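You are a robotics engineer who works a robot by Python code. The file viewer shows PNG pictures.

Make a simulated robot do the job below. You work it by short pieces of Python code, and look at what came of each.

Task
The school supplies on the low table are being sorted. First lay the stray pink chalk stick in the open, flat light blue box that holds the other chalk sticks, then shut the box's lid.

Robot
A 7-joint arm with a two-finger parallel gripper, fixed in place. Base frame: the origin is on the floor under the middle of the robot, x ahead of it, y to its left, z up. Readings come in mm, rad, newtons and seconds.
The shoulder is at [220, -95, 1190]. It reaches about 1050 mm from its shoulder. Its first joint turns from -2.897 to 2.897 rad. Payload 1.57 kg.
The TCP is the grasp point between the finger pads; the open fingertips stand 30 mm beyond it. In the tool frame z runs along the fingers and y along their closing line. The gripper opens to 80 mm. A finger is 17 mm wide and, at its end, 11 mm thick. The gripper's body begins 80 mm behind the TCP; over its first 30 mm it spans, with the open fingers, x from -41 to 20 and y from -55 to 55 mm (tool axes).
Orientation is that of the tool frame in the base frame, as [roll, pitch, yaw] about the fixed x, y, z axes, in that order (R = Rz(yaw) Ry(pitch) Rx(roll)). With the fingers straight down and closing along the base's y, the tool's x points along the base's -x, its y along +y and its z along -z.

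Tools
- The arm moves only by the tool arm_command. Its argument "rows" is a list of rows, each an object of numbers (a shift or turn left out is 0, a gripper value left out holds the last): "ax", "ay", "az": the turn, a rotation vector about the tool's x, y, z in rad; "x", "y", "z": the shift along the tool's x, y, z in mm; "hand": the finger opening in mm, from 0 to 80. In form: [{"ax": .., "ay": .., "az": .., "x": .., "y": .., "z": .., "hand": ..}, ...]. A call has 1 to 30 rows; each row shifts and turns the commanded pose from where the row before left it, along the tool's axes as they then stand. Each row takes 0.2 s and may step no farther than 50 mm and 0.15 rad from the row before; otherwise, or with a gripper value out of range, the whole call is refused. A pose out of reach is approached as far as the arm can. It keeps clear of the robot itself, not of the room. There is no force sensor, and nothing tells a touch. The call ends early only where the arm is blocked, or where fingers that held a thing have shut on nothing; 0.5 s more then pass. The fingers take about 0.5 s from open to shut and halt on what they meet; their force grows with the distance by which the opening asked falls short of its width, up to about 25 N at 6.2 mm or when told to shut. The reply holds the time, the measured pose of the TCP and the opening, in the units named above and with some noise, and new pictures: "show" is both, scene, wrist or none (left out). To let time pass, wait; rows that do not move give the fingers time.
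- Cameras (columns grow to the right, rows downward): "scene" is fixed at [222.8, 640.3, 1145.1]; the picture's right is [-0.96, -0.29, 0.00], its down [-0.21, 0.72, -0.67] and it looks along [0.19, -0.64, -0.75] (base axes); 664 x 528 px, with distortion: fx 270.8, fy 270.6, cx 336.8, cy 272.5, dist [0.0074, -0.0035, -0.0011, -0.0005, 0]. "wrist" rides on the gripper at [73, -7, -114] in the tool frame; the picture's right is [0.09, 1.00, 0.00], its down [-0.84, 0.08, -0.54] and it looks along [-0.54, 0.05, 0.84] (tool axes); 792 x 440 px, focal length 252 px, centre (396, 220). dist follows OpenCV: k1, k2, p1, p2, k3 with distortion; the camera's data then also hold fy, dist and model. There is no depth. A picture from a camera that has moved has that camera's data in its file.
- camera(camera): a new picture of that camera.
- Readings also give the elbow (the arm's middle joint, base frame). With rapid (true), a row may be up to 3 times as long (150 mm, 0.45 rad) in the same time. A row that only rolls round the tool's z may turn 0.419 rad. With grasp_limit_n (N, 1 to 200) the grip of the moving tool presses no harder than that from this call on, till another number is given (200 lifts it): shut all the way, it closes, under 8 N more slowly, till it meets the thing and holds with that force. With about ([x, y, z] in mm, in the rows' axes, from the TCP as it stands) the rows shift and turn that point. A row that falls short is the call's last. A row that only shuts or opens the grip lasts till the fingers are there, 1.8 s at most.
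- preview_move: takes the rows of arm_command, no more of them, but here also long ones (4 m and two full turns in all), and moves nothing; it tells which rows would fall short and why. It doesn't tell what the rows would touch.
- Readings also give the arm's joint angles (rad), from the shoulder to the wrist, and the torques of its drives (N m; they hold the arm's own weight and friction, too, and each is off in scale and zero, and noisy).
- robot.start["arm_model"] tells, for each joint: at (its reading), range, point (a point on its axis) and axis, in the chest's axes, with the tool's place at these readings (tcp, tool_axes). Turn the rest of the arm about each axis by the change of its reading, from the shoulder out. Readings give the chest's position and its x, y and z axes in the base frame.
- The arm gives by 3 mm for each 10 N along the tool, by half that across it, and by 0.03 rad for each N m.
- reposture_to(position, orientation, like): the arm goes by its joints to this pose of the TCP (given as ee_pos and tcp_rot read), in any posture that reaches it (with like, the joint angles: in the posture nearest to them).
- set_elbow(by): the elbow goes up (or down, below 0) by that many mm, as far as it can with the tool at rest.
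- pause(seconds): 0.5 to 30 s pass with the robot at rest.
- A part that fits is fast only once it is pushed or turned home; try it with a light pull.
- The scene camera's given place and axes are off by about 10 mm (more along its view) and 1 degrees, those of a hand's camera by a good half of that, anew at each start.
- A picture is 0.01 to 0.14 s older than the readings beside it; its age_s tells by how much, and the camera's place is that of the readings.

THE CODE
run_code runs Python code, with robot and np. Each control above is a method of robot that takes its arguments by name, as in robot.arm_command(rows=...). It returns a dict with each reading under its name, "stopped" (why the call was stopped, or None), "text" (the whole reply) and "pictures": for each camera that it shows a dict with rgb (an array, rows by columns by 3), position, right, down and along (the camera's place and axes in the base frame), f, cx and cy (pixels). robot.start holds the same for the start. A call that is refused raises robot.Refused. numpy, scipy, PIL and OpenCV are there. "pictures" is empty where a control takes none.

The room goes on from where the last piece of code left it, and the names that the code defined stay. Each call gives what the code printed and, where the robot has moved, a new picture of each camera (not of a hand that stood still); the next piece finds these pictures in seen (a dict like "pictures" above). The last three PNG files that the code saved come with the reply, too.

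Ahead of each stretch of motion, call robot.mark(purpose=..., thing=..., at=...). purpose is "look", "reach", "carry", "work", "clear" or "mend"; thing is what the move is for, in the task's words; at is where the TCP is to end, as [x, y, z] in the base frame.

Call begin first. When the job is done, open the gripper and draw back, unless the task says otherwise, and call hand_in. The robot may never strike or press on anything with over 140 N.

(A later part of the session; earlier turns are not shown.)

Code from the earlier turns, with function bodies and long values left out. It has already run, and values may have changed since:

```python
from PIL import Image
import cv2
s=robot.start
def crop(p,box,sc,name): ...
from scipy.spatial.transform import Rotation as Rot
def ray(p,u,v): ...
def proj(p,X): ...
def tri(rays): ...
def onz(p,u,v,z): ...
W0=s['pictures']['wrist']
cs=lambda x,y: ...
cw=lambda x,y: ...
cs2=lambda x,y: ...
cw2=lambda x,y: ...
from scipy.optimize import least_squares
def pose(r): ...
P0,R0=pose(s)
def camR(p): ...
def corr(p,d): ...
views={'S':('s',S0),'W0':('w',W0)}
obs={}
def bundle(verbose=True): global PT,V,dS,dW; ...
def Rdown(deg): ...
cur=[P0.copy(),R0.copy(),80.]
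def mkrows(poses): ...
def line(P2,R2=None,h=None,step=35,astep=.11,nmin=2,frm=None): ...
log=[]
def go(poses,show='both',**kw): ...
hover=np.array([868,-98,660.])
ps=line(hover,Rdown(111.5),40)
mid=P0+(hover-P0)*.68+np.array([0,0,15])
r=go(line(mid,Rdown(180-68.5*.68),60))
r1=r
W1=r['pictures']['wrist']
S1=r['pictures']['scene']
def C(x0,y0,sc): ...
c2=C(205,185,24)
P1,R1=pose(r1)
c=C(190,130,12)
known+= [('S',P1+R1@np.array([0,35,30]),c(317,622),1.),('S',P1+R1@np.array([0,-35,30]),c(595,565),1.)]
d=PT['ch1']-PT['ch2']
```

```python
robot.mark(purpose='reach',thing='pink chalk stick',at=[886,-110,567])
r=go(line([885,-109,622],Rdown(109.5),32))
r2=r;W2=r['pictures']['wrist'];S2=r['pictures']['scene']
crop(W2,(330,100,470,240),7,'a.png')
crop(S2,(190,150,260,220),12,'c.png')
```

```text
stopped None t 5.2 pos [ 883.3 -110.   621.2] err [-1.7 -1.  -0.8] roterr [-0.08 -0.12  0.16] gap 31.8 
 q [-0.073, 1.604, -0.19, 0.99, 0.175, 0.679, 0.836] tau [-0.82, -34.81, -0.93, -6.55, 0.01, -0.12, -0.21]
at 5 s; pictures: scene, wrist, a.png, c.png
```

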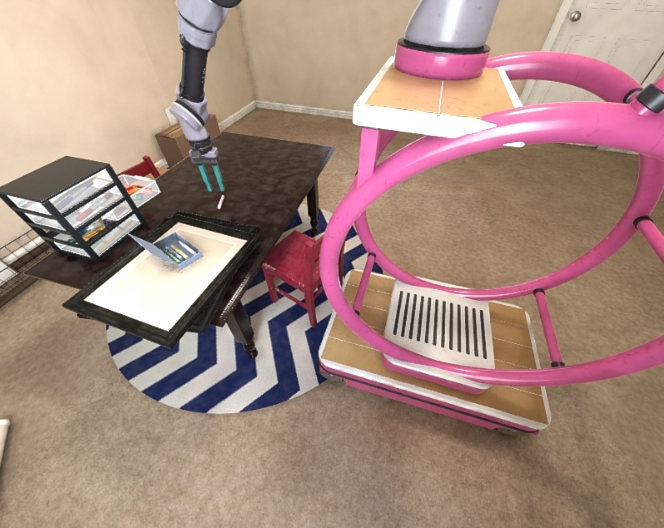

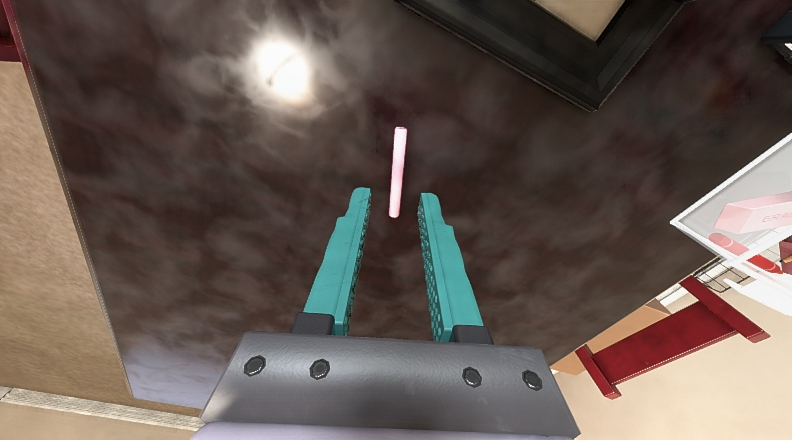

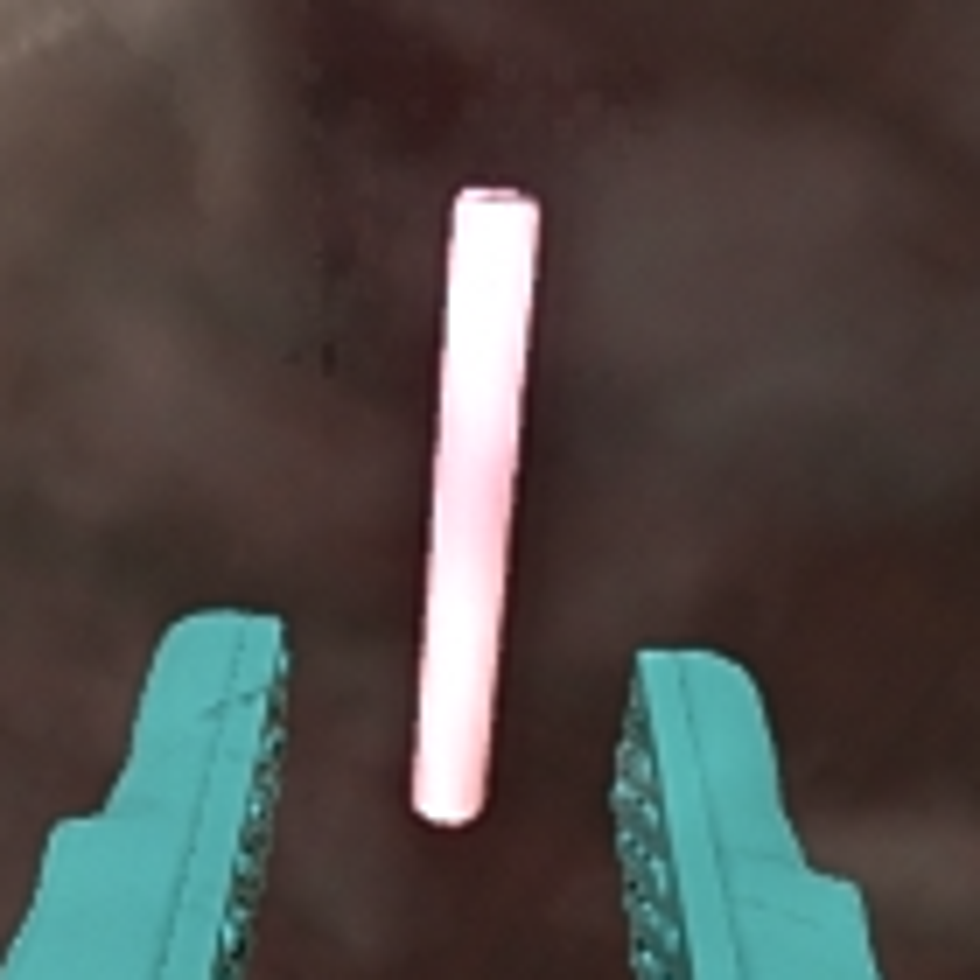

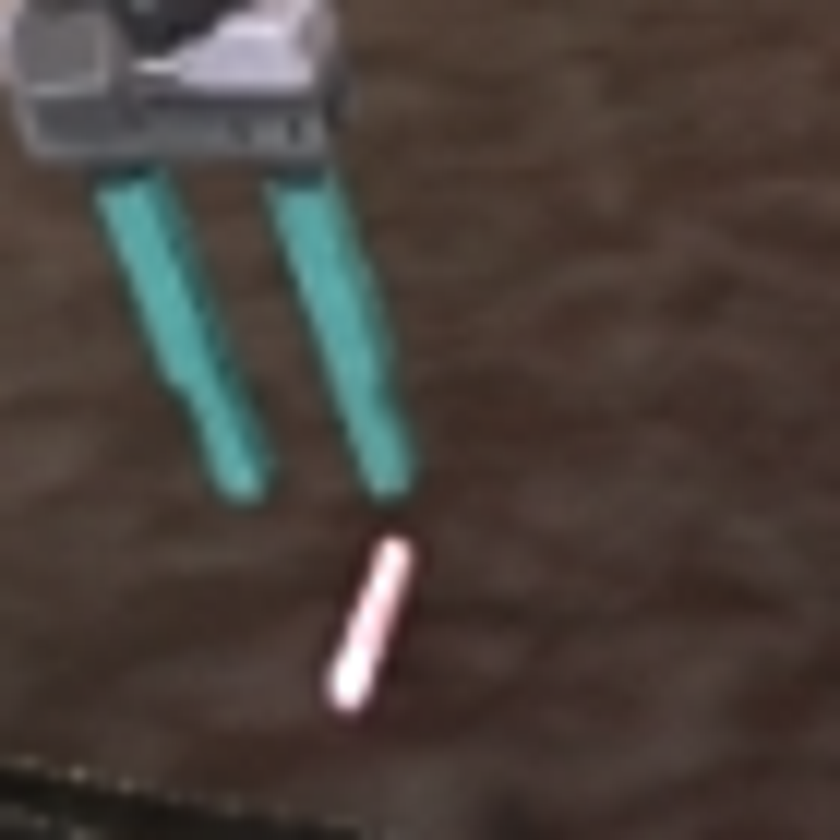

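```python
views['W2']=('w',W2);P2,R2=pose(r2)
c=C(330,100,7)
obs['ch1']['W2']=c(498,197);obs['ch2']['W2']=c(449,806)
known+=[('W2',P2+R2@np.array([7.8,-16,30]),c(281,618),1.),('W2',P2+R2@np.array([7.8,16,30]),c(638,651),1.)]
c=C(190,150,12)
known+= [('S',P2+R2@np.array([0,21,30]),c(247,492),1.),('S',P2+R2@np.array([0,-21,30]),c(392,487),1.)]
bundle()
d=PT['ch1']-PT['ch2'];print(np.linalg.norm(d),np.degrees(np.arctan2(d[1],d[0])),(PT['ch1']+PT['ch2'])/2)
# plane sweep on table texture
def ortho(p,xs,ys,z):
    X,Y=np.meshgrid(xs,ys);D=np.stack([X,Y,np.full_like(X,z)],-1)-p['position']
    cc=D@camR(p);u=p['cx']+p['f']*cc[...,0]/cc[...,2];v=p['cy']+p['f']*cc[...,1]/cc[...,2]
    return cv2.remap(p['rgb'],u.astype('f4'),v.astype('f4'),cv2.INTER_CUBIC)
xs=np.arange(650,1050,.8);ys=np.arange(100,-300,-.8)
Image.fromarray(np.hstack([ortho(V[k],xs,ys,535.) for k in('W0','W1','W2')])).save('a.png')
```

```text
dS [ 7.95  0.58 -4.52] [ 0.32  1.4  -0.61] dW [ 2.95 -4.24 -6.22] [-0.39 -0.68  0.1 ] cost 10.295243743349403
A [870.26 141.34 588.69] sd [2.33 1.67 2.93] {'S': [-0.3, 0.1], 'W0': [-0.3, 0.2], 'W1': [-0.1, -0.2]}
B [745.79 191.94 590.25] sd [3.03 1.87 3.71] {'S': [0.0, 0.0], 'W0': [0.0, 0.0]}
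C [771.92 256.23 588.39] sd [3.26 2.24 3.81] {'S': [0.3, 0.2], 'W0': [-0.0, 0.3]}
D [895.83 205.39 590.18] sd [2.52 2.14 2.81] {'S': [-0.1, 0.0], 'W0': [-0.3, -0.4], 'W1': [0.1, 0.0]}
E [914.47 240.16 649.85] sd [4.39 2.25 3.59] {'S': [0.1, 0.1], 'W0': [-0.0, 0.1]}
Bb [744.75 191.25 571.35] sd [3.05 1.93 3.9 ] {'S': [-0.0, -0.0], 'W0': [-0.0, -0.0]}
paper1 [653.9   91.98 572.63] sd [2.52 1.68 4.11] {'S': [0.1, 0.0], 'W0': [0.0, 0.0]}
paper2 [915.4   77.48 571.57] sd [3.09 1.43 3.54] {'S': [-0.3, -0.1], 'W0': [0.0, 0.1], 'W1': [-0.1, -0.1]}
paper3 [675.71 431.01 567.01] sd [2.86 3.72 4.14] {'S': [-0.1, -0.1], 'W0': [-0.0, -0.1]}
tabcorner [598.52 345.66 536.56] sd [2.29 3.08 4.21] {'S': [0.3, 0.1], 'W0': [0.0, 0.2]}
Ab [867.54 139.25 573.33] sd [3.14 2.14 4.21] {'W1': [0.0, 0.0], 'W0': [-0.1, -0.1]}
ch1 [873.86 -77.45 535.52] sd [0.93 1.04 3.14] {'W1': [-0.3, 0.2], 'S': [0.0, -0.0], 'W2': [0.1, -0.1]}
ch2 [ 900.64 -150.95  538.28] sd [1.44 2.29 3.89] {'W1': [0.3, 0.1], 'S': [-0.0, 0.4], 'W2': [-0.2, 0.1]}
[[-0.5, 0.2], [0.0, -0.4], [0.3, 0.9], [0.3, -0.4], [0.7, -0.2], [0.4, -0.2], [0.6, -0.1], [-0.2, -0.1], [0.2, 0.2], [-1.4, -0.6], [0.5, -0.9], [-0.0, -0.5]]
78.27561923157891 110.02340359227904 [ 887.25 -114.2   536.9 ]
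at 5 s; pictures: a.png
```

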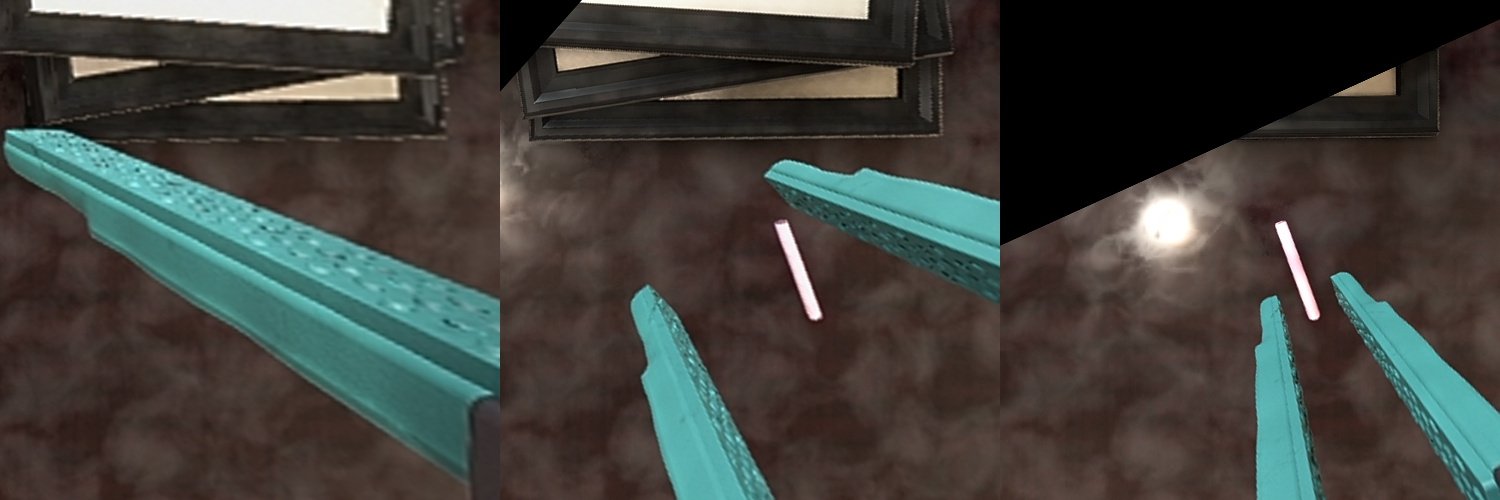

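```python
def projv(p,X):
    cc=(X-p['position'])@camR(p);return np.stack([p['cx']+p['f']*cc[:,0]/cc[:,2],p['cy']+p['f']*cc[:,1]/cc[:,2]],1)
def onzv(p,uv,z):
    d=np.c_[(uv[:,0]-p['cx'])/p['f'],(uv[:,1]-p['cy'])/p['f'],np.ones(len(uv))]@camR(p).T
    return p['position']+d*((z-p['position'][2])/d[:,2])[:,None]
def match(ka,kb,z,hs=22,sr=8,thr=.8):
    xs=np.arange(600,1150,1.);ys=np.arange(-10,-560,-1.)
    out=[];ims=[];ms=[]
    for k in(ka,kb):
        im=ortho(V[k],xs,ys,z).astype('f4');g=im.mean(2)
        bad=(im[...,1]>im[...,0]+2)|(g>135)|(g<8)
        bad=cv2.dilate(cv2.morphologyEx(bad.astype('u1'),cv2.MORPH_OPEN,np.ones((3,3))),np.ones((7,7)))
        w=(1-bad).astype('f4')
        g=cv2.GaussianBlur(g,(0,0),1.5)-cv2.GaussianBlur(g*w,(0,0),9)/(cv2.GaussianBlur(w,(0,0),9)+1e-6)
        ims.append(g);ms.append(bad)
    m=hs+sr
    for i in range(m,len(ys)-m,24):
        for j in range(m,len(xs)-m,24):
            if ms[0][i-hs:i+hs+1,j-hs:j+hs+1].any() or ms[1][i-hs-3:i+hs+4,j-hs-3:j+hs+4].any():continue
            cc=cv2.matchTemplate(ims[1][i-m:i+m+1,j-m:j+m+1],ims[0][i-hs:i+hs+1,j-hs:j+hs+1],cv2.TM_CCOEFF_NORMED)
            a,b=np.unravel_index(cc.argmax(),cc.shape)
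            if cc.max()<thr or a in(0,2*sr) or b in(0,2*sr):continue
            da=.5*(cc[a-1,b]-cc[a+1,b])/(cc[a-1,b]-2*cc[a,b]+cc[a+1,b]);db=.5*(cc[a,b-1]-cc[a,b+1])/(cc[a,b-1]-2*cc[a,b]+cc[a,b+1])
            out.append([xs[j],ys[i],z,xs[j]+b+db-sr,ys[i]-(a+da-sr),z])
    out=np.array(out).reshape(-1,6);print(ka,kb,len(out),np.median(out[:,3:5]-out[:,:2],0) if len(out) else '')
    return (ka,kb,projv(V[ka],out[:,:3]),projv(V[kb],out[:,3:]))
pairs=[match('W0','W1',533.),match('W1','W2',533.),match('W0','W2',533.)]
extra=lambda PT,zt:[(PT['ch1'][2]-zt-4.8)/.5,(PT['ch2'][2]-zt-4.8)/.5]
def bundle(verbose=True):
    global dS,dW,PT,V,ZT
    names=[n for n in obs if len(obs[n])>1]
    wv=[k for k in views if views[k][0]=='w']
    X0=[tri([ray(views[v][1],*uv) for v,uv in obs[n].items()])[0] for n in names]
    nb=13+6*len(wv)
    def cams(x):
        c={}
        for k,(t,p) in views.items():
            if t=='s': c[k]=corr(p,x[:6])
            else:
                i=13+6*wv.index(k); c[k]=corr(p,x[6:12]+x[i:i+6])
        return c
    def res(x):
        c=cams(x)
        r=list(x[:6]/np.array([8,8,14,.015,.015,.015]))+list(x[6:12]/np.array([4,4,6,.009,.009,.009]))
        r+=list(x[13:nb]/np.tile([.5,.5,.5,.002,.002,.002],len(wv)))
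        for i,n in enumerate(names):
            for v,uv in obs[n].items(): r+=list((proj(c[v],x[nb+3*i:nb+3+3*i])-uv)/.5)
        for v,X,uv,sg in known: r+=list((proj(c[v],X)-uv)/sg)
        for ka,kb,ua,ub in pairs:
            if len(ua): r+=list(((onzv(c[ka],ua,x[12])-onzv(c[kb],ub,x[12]))[:,:2]/1.).ravel())
        r+=extra({n:x[nb+3*i:nb+3+3*i] for i,n in enumerate(names)},x[12])
        return np.array(r)
    x0=np.r_[np.zeros(nb),np.ravel(X0)];x0[12]=533
    o=least_squares(res,x0,x_scale='jac');o=least_squares(res,o.x,x_scale='jac',loss='soft_l1',f_scale=2)
    x=o.x;dS=x[:6];dW=x[6:12];V=cams(x);ZT=x[12]
    cov=np.sqrt(np.diag(np.linalg.inv(o.jac.T@o.jac)))
    PT={n:x[nb+3*i:nb+3+3*i] for i,n in enumerate(names)}
    print('dS',dS[:3],np.degrees(dS[3:]),'dW',dW[:3],np.degrees(dW[3:]),'sd',cov[6:9],'cost',o.cost,len(o.fun),'ZT',ZT,cov[12])
    for i,n in enumerate(names): print(n,PT[n],'sd',cov[nb+3*i:nb+3+3*i],{v:np.round(proj(V[v],PT[n])-uv,1).tolist() for v,uv in obs[n].items()})
    print([np.round(proj(V[v],X)-uv,1).tolist() for v,X,uv,sg in known])
bundle()
for r_,W in((s,W0),(r1,W1),(r2,W2)):
    P,R=pose(r_);print(R.T@(W['position']-P),np.degrees(Rot.from_matrix(R.T@camR(W)).as_euler('xyz')))
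```

```text
W0 W1 99 [2.6  1.96]
W1 W2 81 [0.33 0.45]
W0 W2 126 [2.91 1.72]
dS [ 8.02 -0.78 -5.47] [ 0.18  1.38 -0.52] dW [ 2.33 -4.69 -6.76] [-0.49 -0.56  0.12] sd [0.47 0.44 1.26] cost 33.80086341883889 730 ZT 530.5948222611413 1.216885638290571
A [869.63 141.79 589.7 ] sd [1.48 1.01 1.92] {'S': [-0.2, 0.0], 'W0': [-0.3, -0.0], 'W1': [0.0, -0.1]}
B [746.   192.43 590.93] sd [2.2  1.06 2.64] {'S': [-0.0, -0.0], 'W0': [-0.0, -0.0]}
C [772.09 256.75 589.28] sd [2.38 1.31 2.66] {'S': [0.2, 0.2], 'W0': [-0.0, 0.2]}
D [895.2  205.91 591.29] sd [1.62 1.26 1.9 ] {'S': [0.0, -0.0], 'W0': [-0.2, -0.6], 'W1': [0.2, 0.1]}
E [914.18 240.55 651.15] sd [3.19 1.32 2.36] {'S': [0.0, 0.0], 'W0': [-0.0, 0.0]}
Bb [745.   191.78 572.01] sd [2.21 1.08 2.77] {'S': [-0.1, -0.0], 'W0': [-0.0, -0.1]}
paper1 [654.29  92.42 572.74] sd [1.82 0.92 3.02] {'S': [-0.0, -0.0], 'W0': [-0.0, -0.0]}
paper2 [915.07  77.93 572.38] sd [1.95 0.91 2.3 ] {'S': [-0.3, -0.2], 'W0': [-0.0, -0.1], 'W1': [-0.0, -0.0]}
paper3 [675.99 431.68 568.03] sd [2.06 2.33 2.85] {'S': [-0.1, -0.1], 'W0': [-0.0, -0.1]}
tabcorner [598.86 346.34 537.13] sd [1.57 1.84 3.05] {'S': [0.3, 0.1], 'W0': [0.0, 0.2]}
Ab [866.44 139.39 575.04] sd [1.94 1.25 2.73] {'W1': [0.1, 0.0], 'W0': [-0.2, -0.2]}
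ch1 [873.93 -77.44 535.37] sd [0.65 0.77 1.3 ] {'W1': [-0.2, 0.1], 'S': [0.0, -0.1], 'W2': [0.1, -0.1]}
ch2 [ 901.79 -152.61  535.5 ] sd [0.72 0.94 1.31] {'W1': [0.1, -0.3], 'S': [0.2, 0.6], 'W2': [0.0, 0.2]}
[[-0.5, 0.2], [-0.0, -0.3], [0.5, 0.9], [0.5, -0.4], [0.7, -0.2], [0.4, -0.3], [0.6, -0.1], [-0.2, -0.1], [0.1, 0.3], [-1.6, -0.5], [0.5, -0.9], [-0.0, -0.6]]
[  74.08   -7.89 -113.95] [-32.78  -0.    84.68]
[  71.72   -5.65 -113.53] [-33.     0.18  84.74]
[  73.34   -5.7  -113.96] [-32.83   0.04  84.76]
at 5 s; pictures: none, as the robot has not moved
```

```python
A,B,Cc,D,E=[PT[k] for k in 'ABCDE']
u=(A-B)+(D-Cc);u[2]=0;u/=np.linalg.norm(u);v=np.array([-u[1],u[0],0]);ctr=(A+B+Cc+D)/4
print(np.degrees(np.arctan2(u[1],u[0])),ctr)
bx=lambda X:np.array([(X-ctr)@u,(X-ctr)@v,X[2]])
for k in 'ABCDE':print(k,bx(PT[k]))
for n,a,b in [('white',(430,293),(268,503)),('yellow',(512,325),(345,530)),('blue',(535,365),(370,565)),('green',(595,360),(425,562))]:
    print(n,bx(onz(V['W0'],*cw(*a),578)),bx(onz(V['W0'],*cw(*b),578)))
def orthob(p,z,res=.2,U=(-85,85),Vv=(-50,100)):
    a,b=np.meshgrid(np.arange(*U,res),np.arange(Vv[1],Vv[0],-res))
    X=ctr+a[...,None]*u+b[...,None]*v;X[...,2]=z
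    uv=projv(p,X.reshape(-1,3)).reshape(*a.shape,2).astype('f4')
    im=cv2.remap(p['rgb'],uv[...,0],uv[...,1],cv2.INTER_CUBIC)
    for t in range(Vv[0],Vv[1],10):
        y=int((Vv[1]-t)/res);cv2.line(im,(0,y),(25,y),(255,0,0));cv2.putText(im,str(t),(28,y+4),0,.45,(255,0,0))
    for t in range(-80,81,20):
        x=int((t-U[0])/res);cv2.line(im,(x,0),(x,15),(255,0,0));cv2.putText(im,str(t),(x-10,30),0,.45,(255,0,0))
    return im
Image.fromarray(np.vstack([orthob(V[k],578,Vv=(-50,60)) for k in('W0','W1')])).save('a.png')
```

```text
-22.357961701104223 [820.73 199.22 590.3 ]
A [ 67.07 -34.51 589.7 ]
B [-66.53 -34.71 590.93]
C [-66.87  34.71 589.28]
D [ 66.33  34.51 591.29]
E [ 70.71  73.77 651.15]
white [-45.17 -25.59 578.  ] [ 36.81 -24.49 578.  ]
yellow [-45.63  -2.23 578.  ] [ 36.28  -1.31 578.  ]
blue [-37.05  10.2  578.  ] [ 44.93  11.62 578.  ]
green [-45.37  22.47 578.  ] [ 37.04  24.1  578.  ]
at 5 s; pictures: a.png
```

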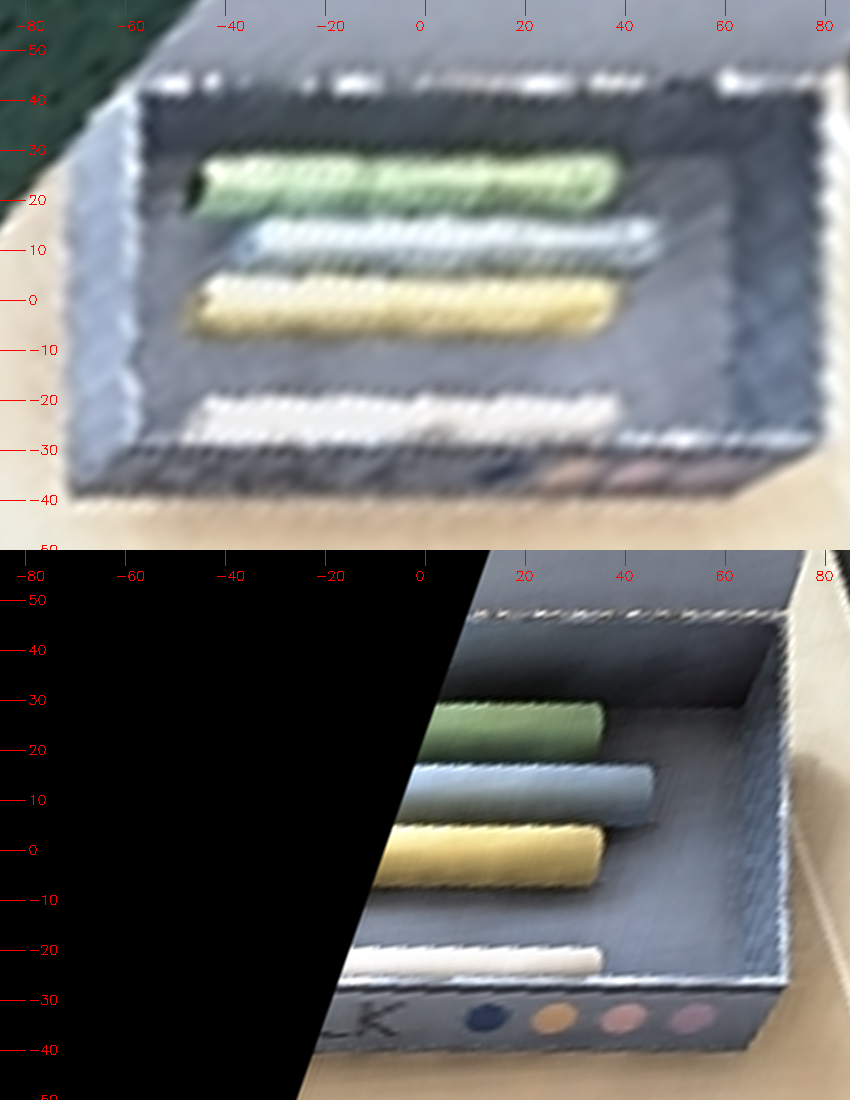

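```python
for i in range(6):
    q=robot.camera(camera='wrist');p=q['pictures']['wrist']
    print(q.get('time'),q.get('ee_pos'),q.get('tcp_rot'),p['position'],p['along']*100)
print(q['text'],W2['position'])
```

```text
None None None [853.  -42.7 735. ] [ 23.07 -49.26 -83.91]
None None None [853.  -42.7 735. ] [ 23.07 -49.26 -83.91]
None None None [853.  -42.7 735. ] [ 23.07 -49.26 -83.91]
None None None [853.  -42.7 735. ] [ 23.07 -49.26 -83.91]
None None None [853.  -42.7 735. ] [ 23.07 -49.26 -83.91]
None None None [853.  -42.7 735. ] [ 23.07 -49.26 -83.91]
taken [853.  -42.7 735. ]
at 5 s; pictures: none, as the robot has not moved
```

```python
robot.mark(purpose='reach',thing='pink chalk stick',at=[888,-115,563])
r=go(line([888.3,-114.8,563.7],Rdown(110.2),24,step=22))
r3=r;W3=r['pictures']['wrist'];S3=r['pictures']['scene']
crop(W3,(320,120,480,280),6,'a.png')
crop(S3,(190,160,260,230),12,'c.png')
w=corr(W3,dW);print([(proj(w,PT[k])-(320,120)+.5)*6 for k in('ch1','ch2')])
def tcp(W,r):
    P,R=pose(r);return W['position']-R@np.array([73,-7,-114.])
print(tcp(W3,r3))
```

```text
stopped None t 6.4 pos [ 888.2 -115.7  565.1] err [-0.1 -0.9  1.4] roterr [0.12 0.01 0.04] gap 23.5 
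 q [-0.054, 1.778, -0.213, 0.747, 0.152, 0.759, 0.836] tau [-0.07, -32.52, -1.15, -7.68, -0.17, -0.58, -0.21]
[array([482.21, 117.09]), array([422.13, 770.14])]
[ 888.6  -114.93  562.96]
at 6 s; pictures: scene, wrist, a.png, c.png
```

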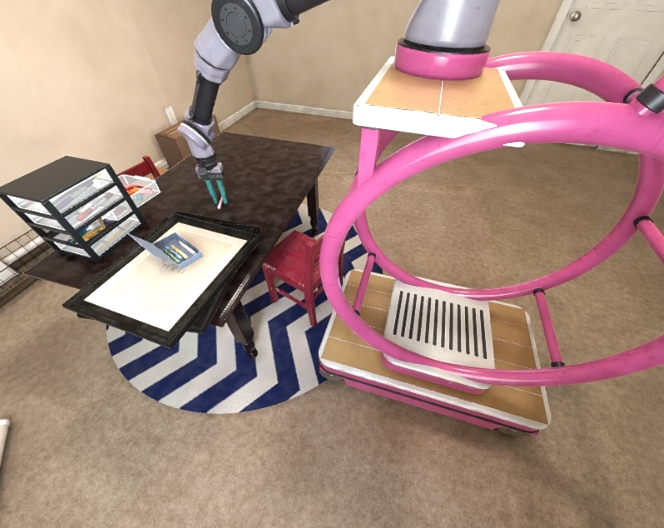

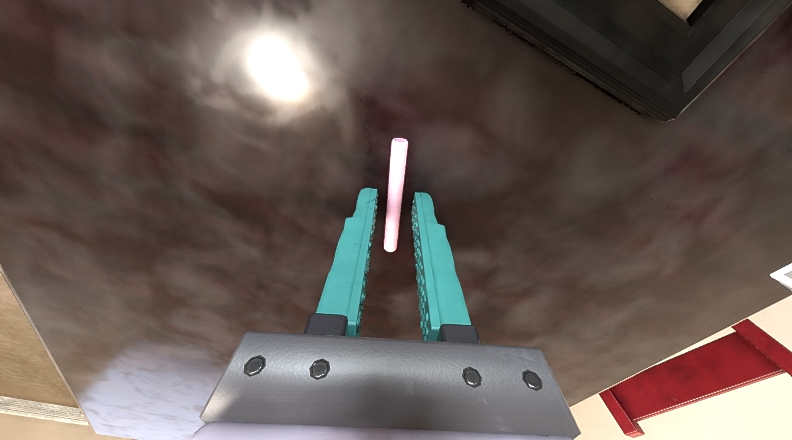

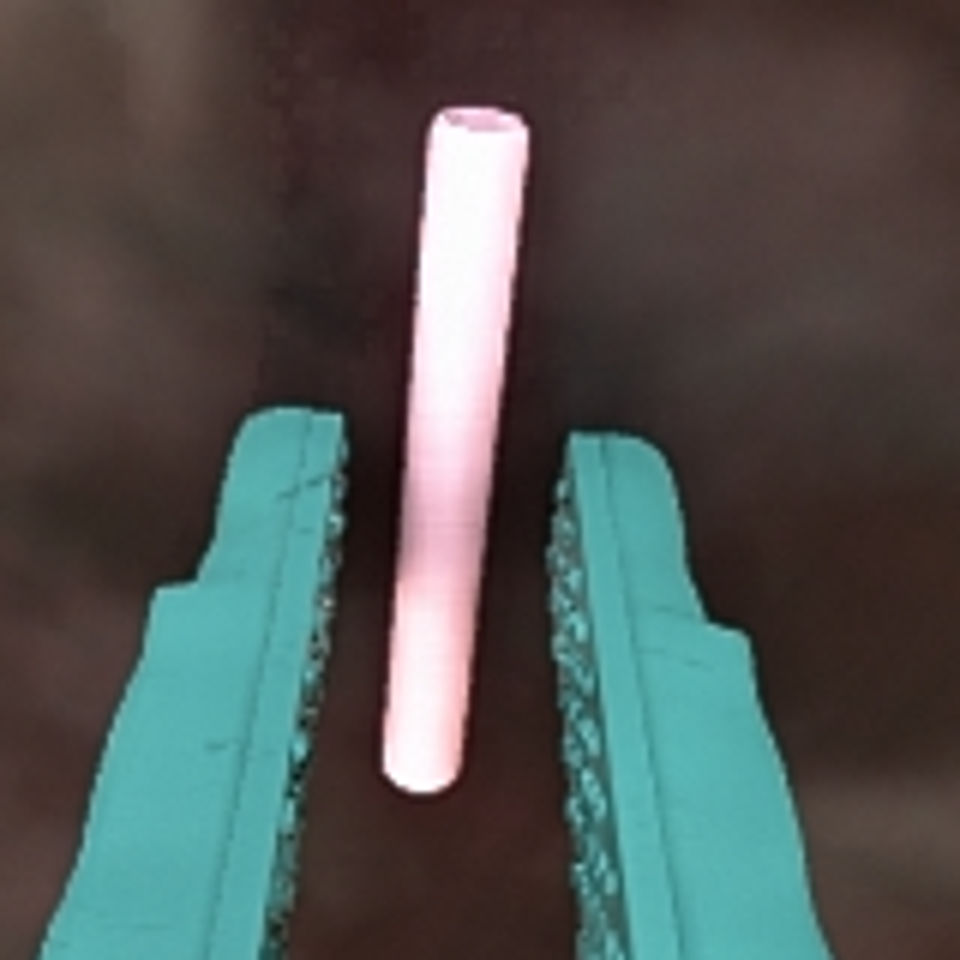

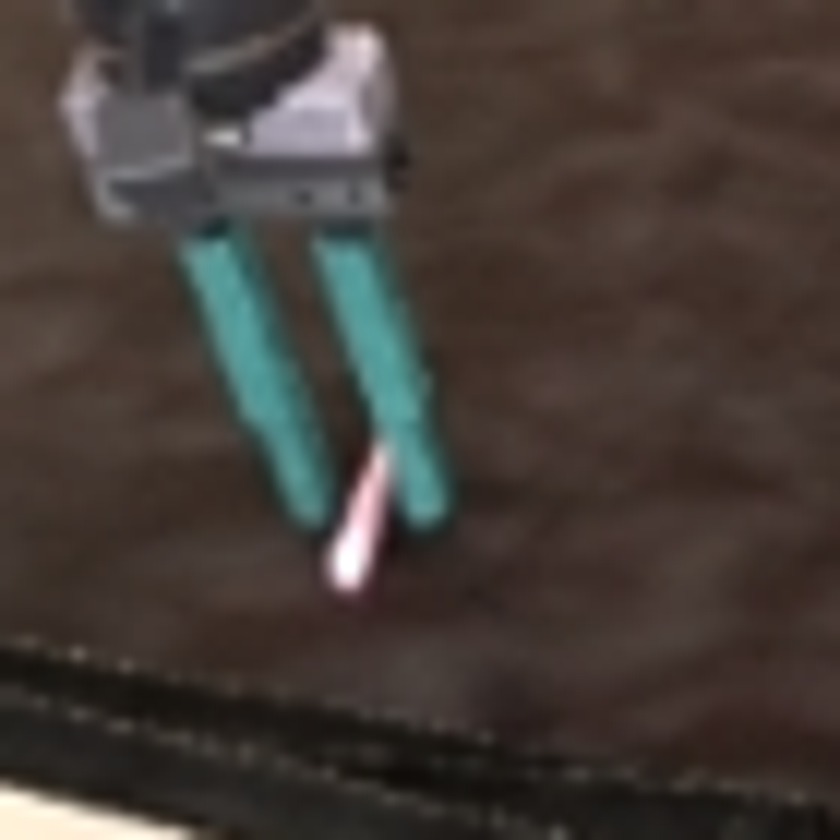

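```python
views['W3']=('w',W3);V['W3']=corr(W3,dW)
c=C(320,120,6);obs['ch1']['W3']=c(479,120);obs['ch2']['W3']=c(422,768)
Rm=Rot.from_matrix([pose(r_)[1].T@camR(W) for r_,W in((s,W0),(r1,W1),(r2,W2),(r3,W3))]).mean().as_matrix()
def tp(W):
    R=camR(W)@Rm.T;return W['position']-R@np.array([73,-7,-114.]),R
def tw(W,X):
    P,R=tp(W);return P+R@np.array(X,float)
known=[('S',tw(W0,[0,-44,30]),(278.4,172.6),1.),('S',tw(W0,[0,46,30]),(261.8,191.5),1.)]
for X,uv in [((7.5,-40,30),(333.6,184.7)),((-7.5,-40,30),(334.7,207.0)),((7.5,40,30),(456.3,195.7)),((-7.5,40,30),(451.7,215.8))]: known.append(('W0',tw(W0,X),uv,.7))
c=C(190,130,12);known+= [('S',tw(W1,[0,35,30]),c(317,622),1.),('S',tw(W1,[0,-35,30]),c(595,565),1.)]
c=C(190,150,12);known+= [('S',tw(W2,[0,21,30]),c(247,492),1.),('S',tw(W2,[0,-21,30]),c(392,487),1.)]
pairs=[match('W0','W1',ZT),match('W1','W2',ZT),match('W0','W2',ZT),match('W2','W3',ZT),match('W1','W3',ZT)]
bundle()
P,R=tp(W3);print([R.T@(PT[k]-P) for k in('ch1','ch2')])
```

```text
W0 W1 100 [-0.03  0.07]
W1 W2 80 [-0.06  0.02]
W0 W2 125 [0.01 0.08]
W2 W3 110 [ 0.37 -0.12]
W1 W3 38 [ 0.65 -0.09]
dS [11.63 -0.85 -5.3 ] [ 0.24  1.26 -0.79] dW [ 1.9  -5.77 -7.18] [-0.5  -0.42 -0.11] sd [0.48 0.46 0.99] cost 42.91248718172023 1030 ZT 530.3244856163531 1.0116825945559185
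A [868.17 142.74 589.27] sd [1.47 0.99 1.8 ] {'S': [-0.2, 0.0], 'W0': [-0.2, -0.0], 'W1': [0.0, -0.1]}
B [744.44 192.75 590.39] sd [2.19 1.04 2.59] {'S': [-0.0, -0.0], 'W0': [-0.0, -0.0]}
C [770.27 257.25 588.65] sd [2.35 1.28 2.59] {'S': [0.2, 0.2], 'W0': [-0.0, 0.2]}
D [893.46 207.04 590.78] sd [1.58 1.24 1.77] {'S': [0.1, -0.0], 'W0': [-0.2, -0.6], 'W1': [0.2, 0.1]}
E [912.68 241.8  650.43] sd [3.14 1.31 2.24] {'S': [0.0, 0.0], 'W0': [-0.0, 0.0]}
Bb [743.42 192.08 571.48] sd [2.2  1.06 2.72] {'S': [-0.1, -0.0], 'W0': [-0.0, -0.0]}
paper1 [653.02  92.25 572.52] sd [1.82 0.91 3.01] {'S': [0.0, 0.0], 'W0': [0.0, 0.0]}
paper2 [913.95  79.07 571.97] sd [1.96 0.9  2.19] {'S': [-0.2, -0.2], 'W0': [-0.0, -0.2], 'W1': [-0.0, -0.0]}
paper3 [673.23 431.8  567.32] sd [1.98 2.3  2.77] {'S': [-0.1, -0.1], 'W0': [-0.0, -0.1]}
tabcorner [596.44 345.96 536.55] sd [1.5 1.8 3. ] {'S': [0.3, 0.1], 'W0': [0.0, 0.2]}
Ab [864.85 140.22 574.8 ] sd [1.93 1.24 2.63] {'W1': [0.1, 0.0], 'W0': [-0.2, -0.2]}
ch1 [873.34 -76.63 535.13] sd [0.74 0.74 1.11] {'W1': [-0.3, 0.1], 'S': [0.1, -0.1], 'W2': [-0.1, -0.1], 'W3': [0.2, -0.0]}
ch2 [ 901.58 -151.4   535.2 ] sd [0.84 0.92 1.12] {'W1': [0.1, -0.4], 'S': [0.2, 0.7], 'W2': [-0.0, 0.0], 'W3': [0.0, 0.2]}
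[[-0.2, 0.3], [0.2, -0.3], [0.0, 1.0], [-0.0, -1.1], [0.3, 0.3], [0.0, -0.6], [-0.1, -0.3], [-0.8, -0.1], [0.2, -1.0], [-0.3, -0.6]]
[array([41.56, -0.93, 27.98]), array([-38.36,  -0.36,  27.97])]
at 6 s; pictures: none, as the robot has not moved
```

```python
Pg=cur[0]+np.array([0,0,-1.0])
r=go([(Pg,cur[1],0),(Pg,cur[1],0)],grasp_limit_n=10)
r4=r;W4=r['pictures']['wrist'];crop(W4,(320,120,480,280),6,'a.png');print(tp(W4)[0])
```

```text
stopped None t 7.7 pos [ 889.1 -116.1  564.1] err [ 0.8 -1.3  1.4] roterr [-0.01  0.03  0.15] gap 8.6 
 q [-0.052, 1.782, -0.213, 0.737, 0.148, 0.764, 0.834] tau [0.15, -26.28, -0.32, -5.92, -0.04, -0.39, -0.25]
[ 889.79 -115.68  563.51]
at 8 s; pictures: scene, wrist, a.png
```

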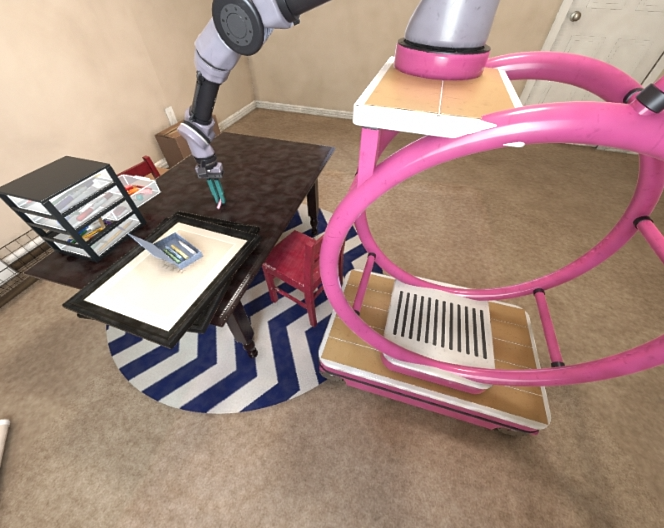

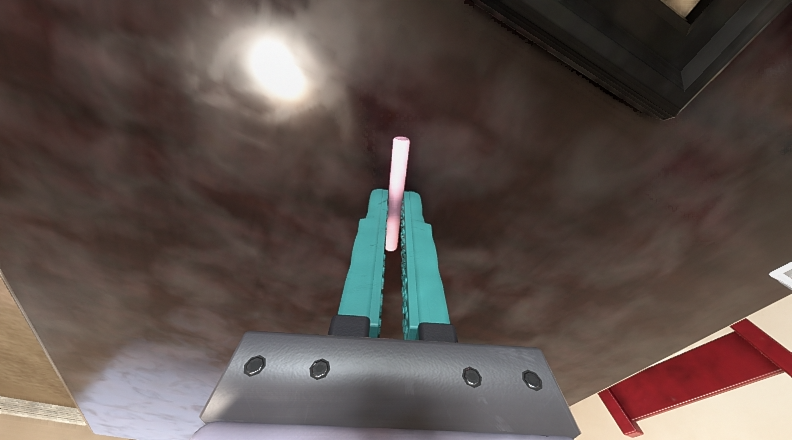

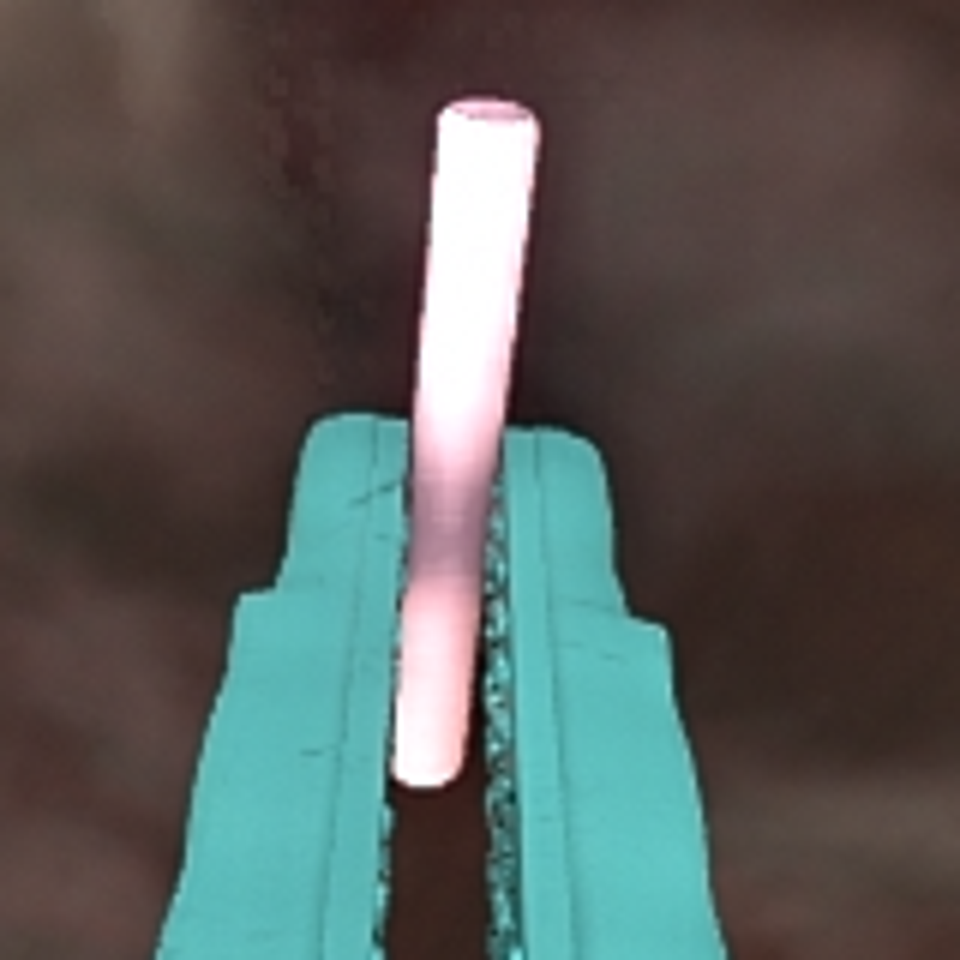

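```python
V['W4']=corr(W4,dW);V['W3']=corr(W3,dW)
m=match('W3','W4',ZT)
def f(x):
    return (onzv(V['W3'],m[2],ZT)-onzv(corr(V['W4'],x),m[3],ZT))[:,:2].ravel()
o=least_squares(f,np.zeros(6),x_scale='jac',loss='soft_l1',f_scale=.2);w4=corr(V['W4'],o.x)
print(w4['position']-V['W3']['position'],W4['position']-W3['position'],np.degrees(Rot.from_matrix(camR(w4)@camR(V['W3']).T).as_rotvec()),np.degrees(Rot.from_matrix(camR(W4)@camR(W3).T).as_rotvec()))
print(r3['text']);print(r4['text']);print(seen['wrist']['position'],W4['position'])
a=Image.fromarray(W3['rgb']).crop((350,170,440,250)).resize((810,720),Image.BICUBIC);b=Image.fromarray(seen['wrist']['rgb']).crop((350,170,440,250)).resize((810,720),Image.BICUBIC)
Image.fromarray(np.hstack([a,b])).save('a.png')
```

```text
W3 W4 138 [-0.09 -0.02]
[ 0.98 -0.77  0.04] [ 1.1 -0.7  0.5] [ 0.05 -0.03  0.09] [0.12 0.   0.07]
time: 6.4
ee_pos: [888.2, -115.7, 565.1]
tcp_rot: [3.141, -0.002, 1.924]
finger_gap: 23.5
joint angles: [-0.054, 1.778, -0.213, 0.747, 0.152, 0.759, 0.836]
joint torques: [-0.07, -32.52, -1.15, -7.68, -0.17, -0.58, -0.21]
elbow: [635.1, -82.5, 1065.8]
joints allow a turn about the tool's z of: [2.618, -4.363]
chest position: [207.2, 0.7, 1196.1]
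chest axes: [[0.9999, 0.0001, 0.0106], [-0.0001, 1.0, -0.0003], [-0.0106, 0.0003, 0.9999]]
time: 7.7
ee_pos: [889.1, -116.1, 564.1]
tcp_rot: [-3.141, 0.0, 1.926]
finger_gap: 8.6
joint angles: [-0.052, 1.782, -0.213, 0.737, 0.148, 0.764, 0.834]
joint torques: [0.15, -26.28, -0.32, -5.92, -0.04, -0.39, -0.25]
elbow: [634.4, -78.2, 1061.1]
joints allow a turn about the tool's z of: [2.618, -4.363]
chest position: [207.1, 0.6, 1196.1]
chest axes: [[0.9999, 0.0, 0.0107], [0.0, 1.0, -0.0002], [-0.0107, 0.0002, 0.9999]]
[857.9 -49.8 677.6] [857.9 -49.8 677.6]
at 8 s; pictures: a.png
```

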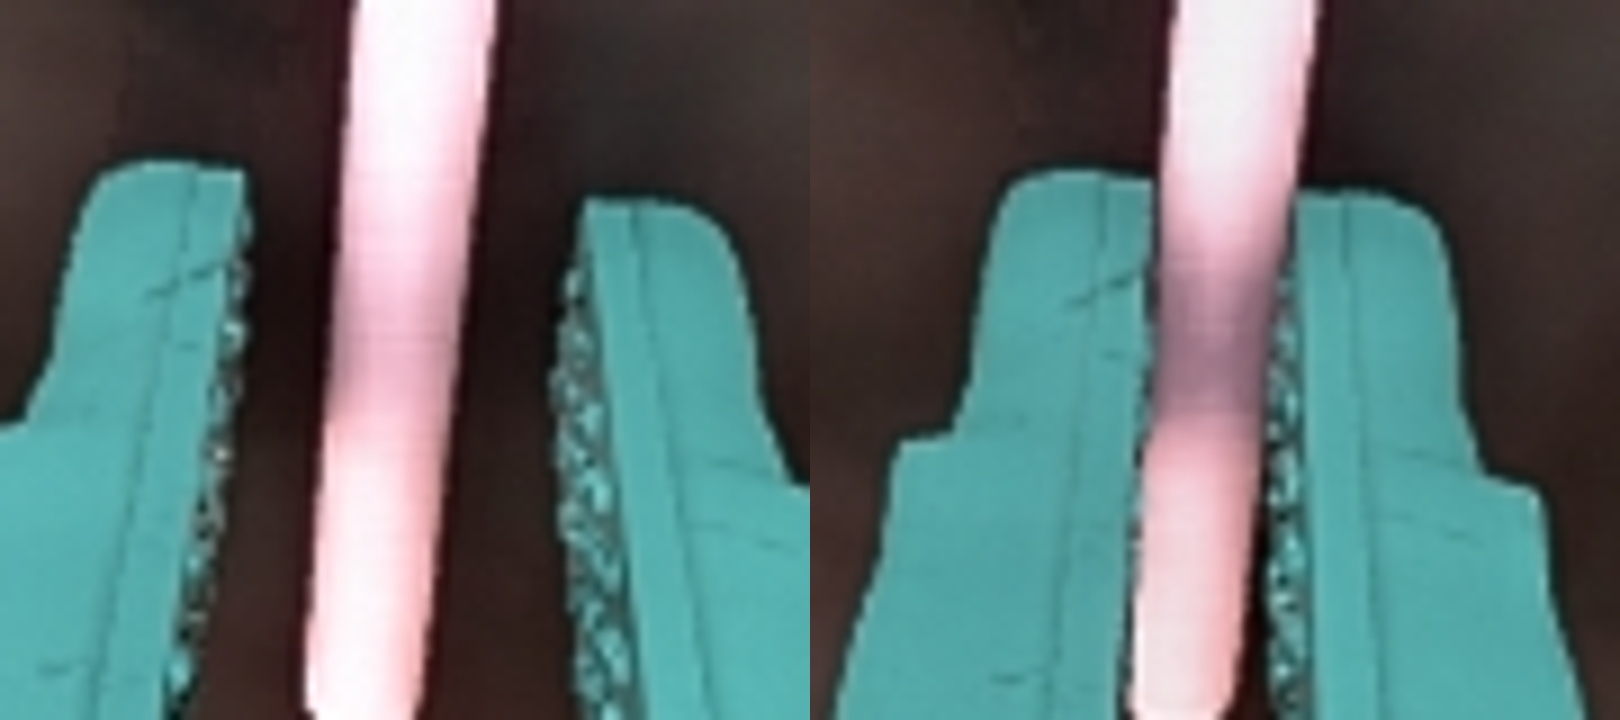

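```python
def bez(ctrl,R2=None,h=None,n=None,step=35,r0=0.,r1=1.,frm=None):
    from math import comb
    P,R=(cur[0],cur[1]) if frm is None else frm[:2]
    pts=np.array([P]+[np.array(c,float) for c in ctrl]);k=len(pts)-1
    t=np.linspace(0,1,400);Bz=sum(comb(k,i)*np.outer(t**i*(1-t)**(k-i),pts[i]) for i in range(k+1))
    L=np.r_[0,np.cumsum(np.linalg.norm(np.diff(Bz,axis=0),axis=1))]
    n=n or int(np.ceil(1.4*L[-1]/step));R2=R if R2 is None else R2
    w=Rot.from_matrix(R.T@R2).as_rotvec();out=[]
    for i in range(1,n+1):
        a=i/n;s_=.25*a+.75*(3*a*a-2*a**3);b=np.clip((a-r0)/(r1-r0),0,1);b=.5*b+.5*(3*b*b-2*b**3)
        out.append((np.array([np.interp(s_*L[-1],L,Bz[:,j]) for j in range(3)]),R@Rot.from_rotvec(w*b).as_matrix(),h))
    return out
ps=bez([[888,-115,700],[825,120,700],[811.7,190,665]],Rdown(158),None,r0=.12)
print(len(ps),robot.preview_move(rows=mkrows(ps))['text'])
robot.mark(purpose='carry',thing='pink chalk stick',at=[812,190,616])
r=go(ps)
r5=r;W5=r['pictures']['wrist'];S5=r['pictures']['scene']
crop(W5,(320,60,620,280),4,'a.png');crop(S5,(110,190,230,290),9,'c.png');print(tp(W5)[0])
```

```text
16 every row is in reach
stopped None t 11.4 pos [809.5 189.1 662.7] err [-2.2 -0.9 -2.3] roterr [ 0.19 -0.08 -0.09] gap 8.4 
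 q [-0.469, 1.475, -0.051, 1.148, -0.042, 0.611, 0.593] tau [-0.25, -33.88, 0.12, -7.08, -0.18, 0.08, -0.21]
[810.31 190.37 663.1 ]
at 11 s; pictures: scene, wrist, a.png, c.png
```

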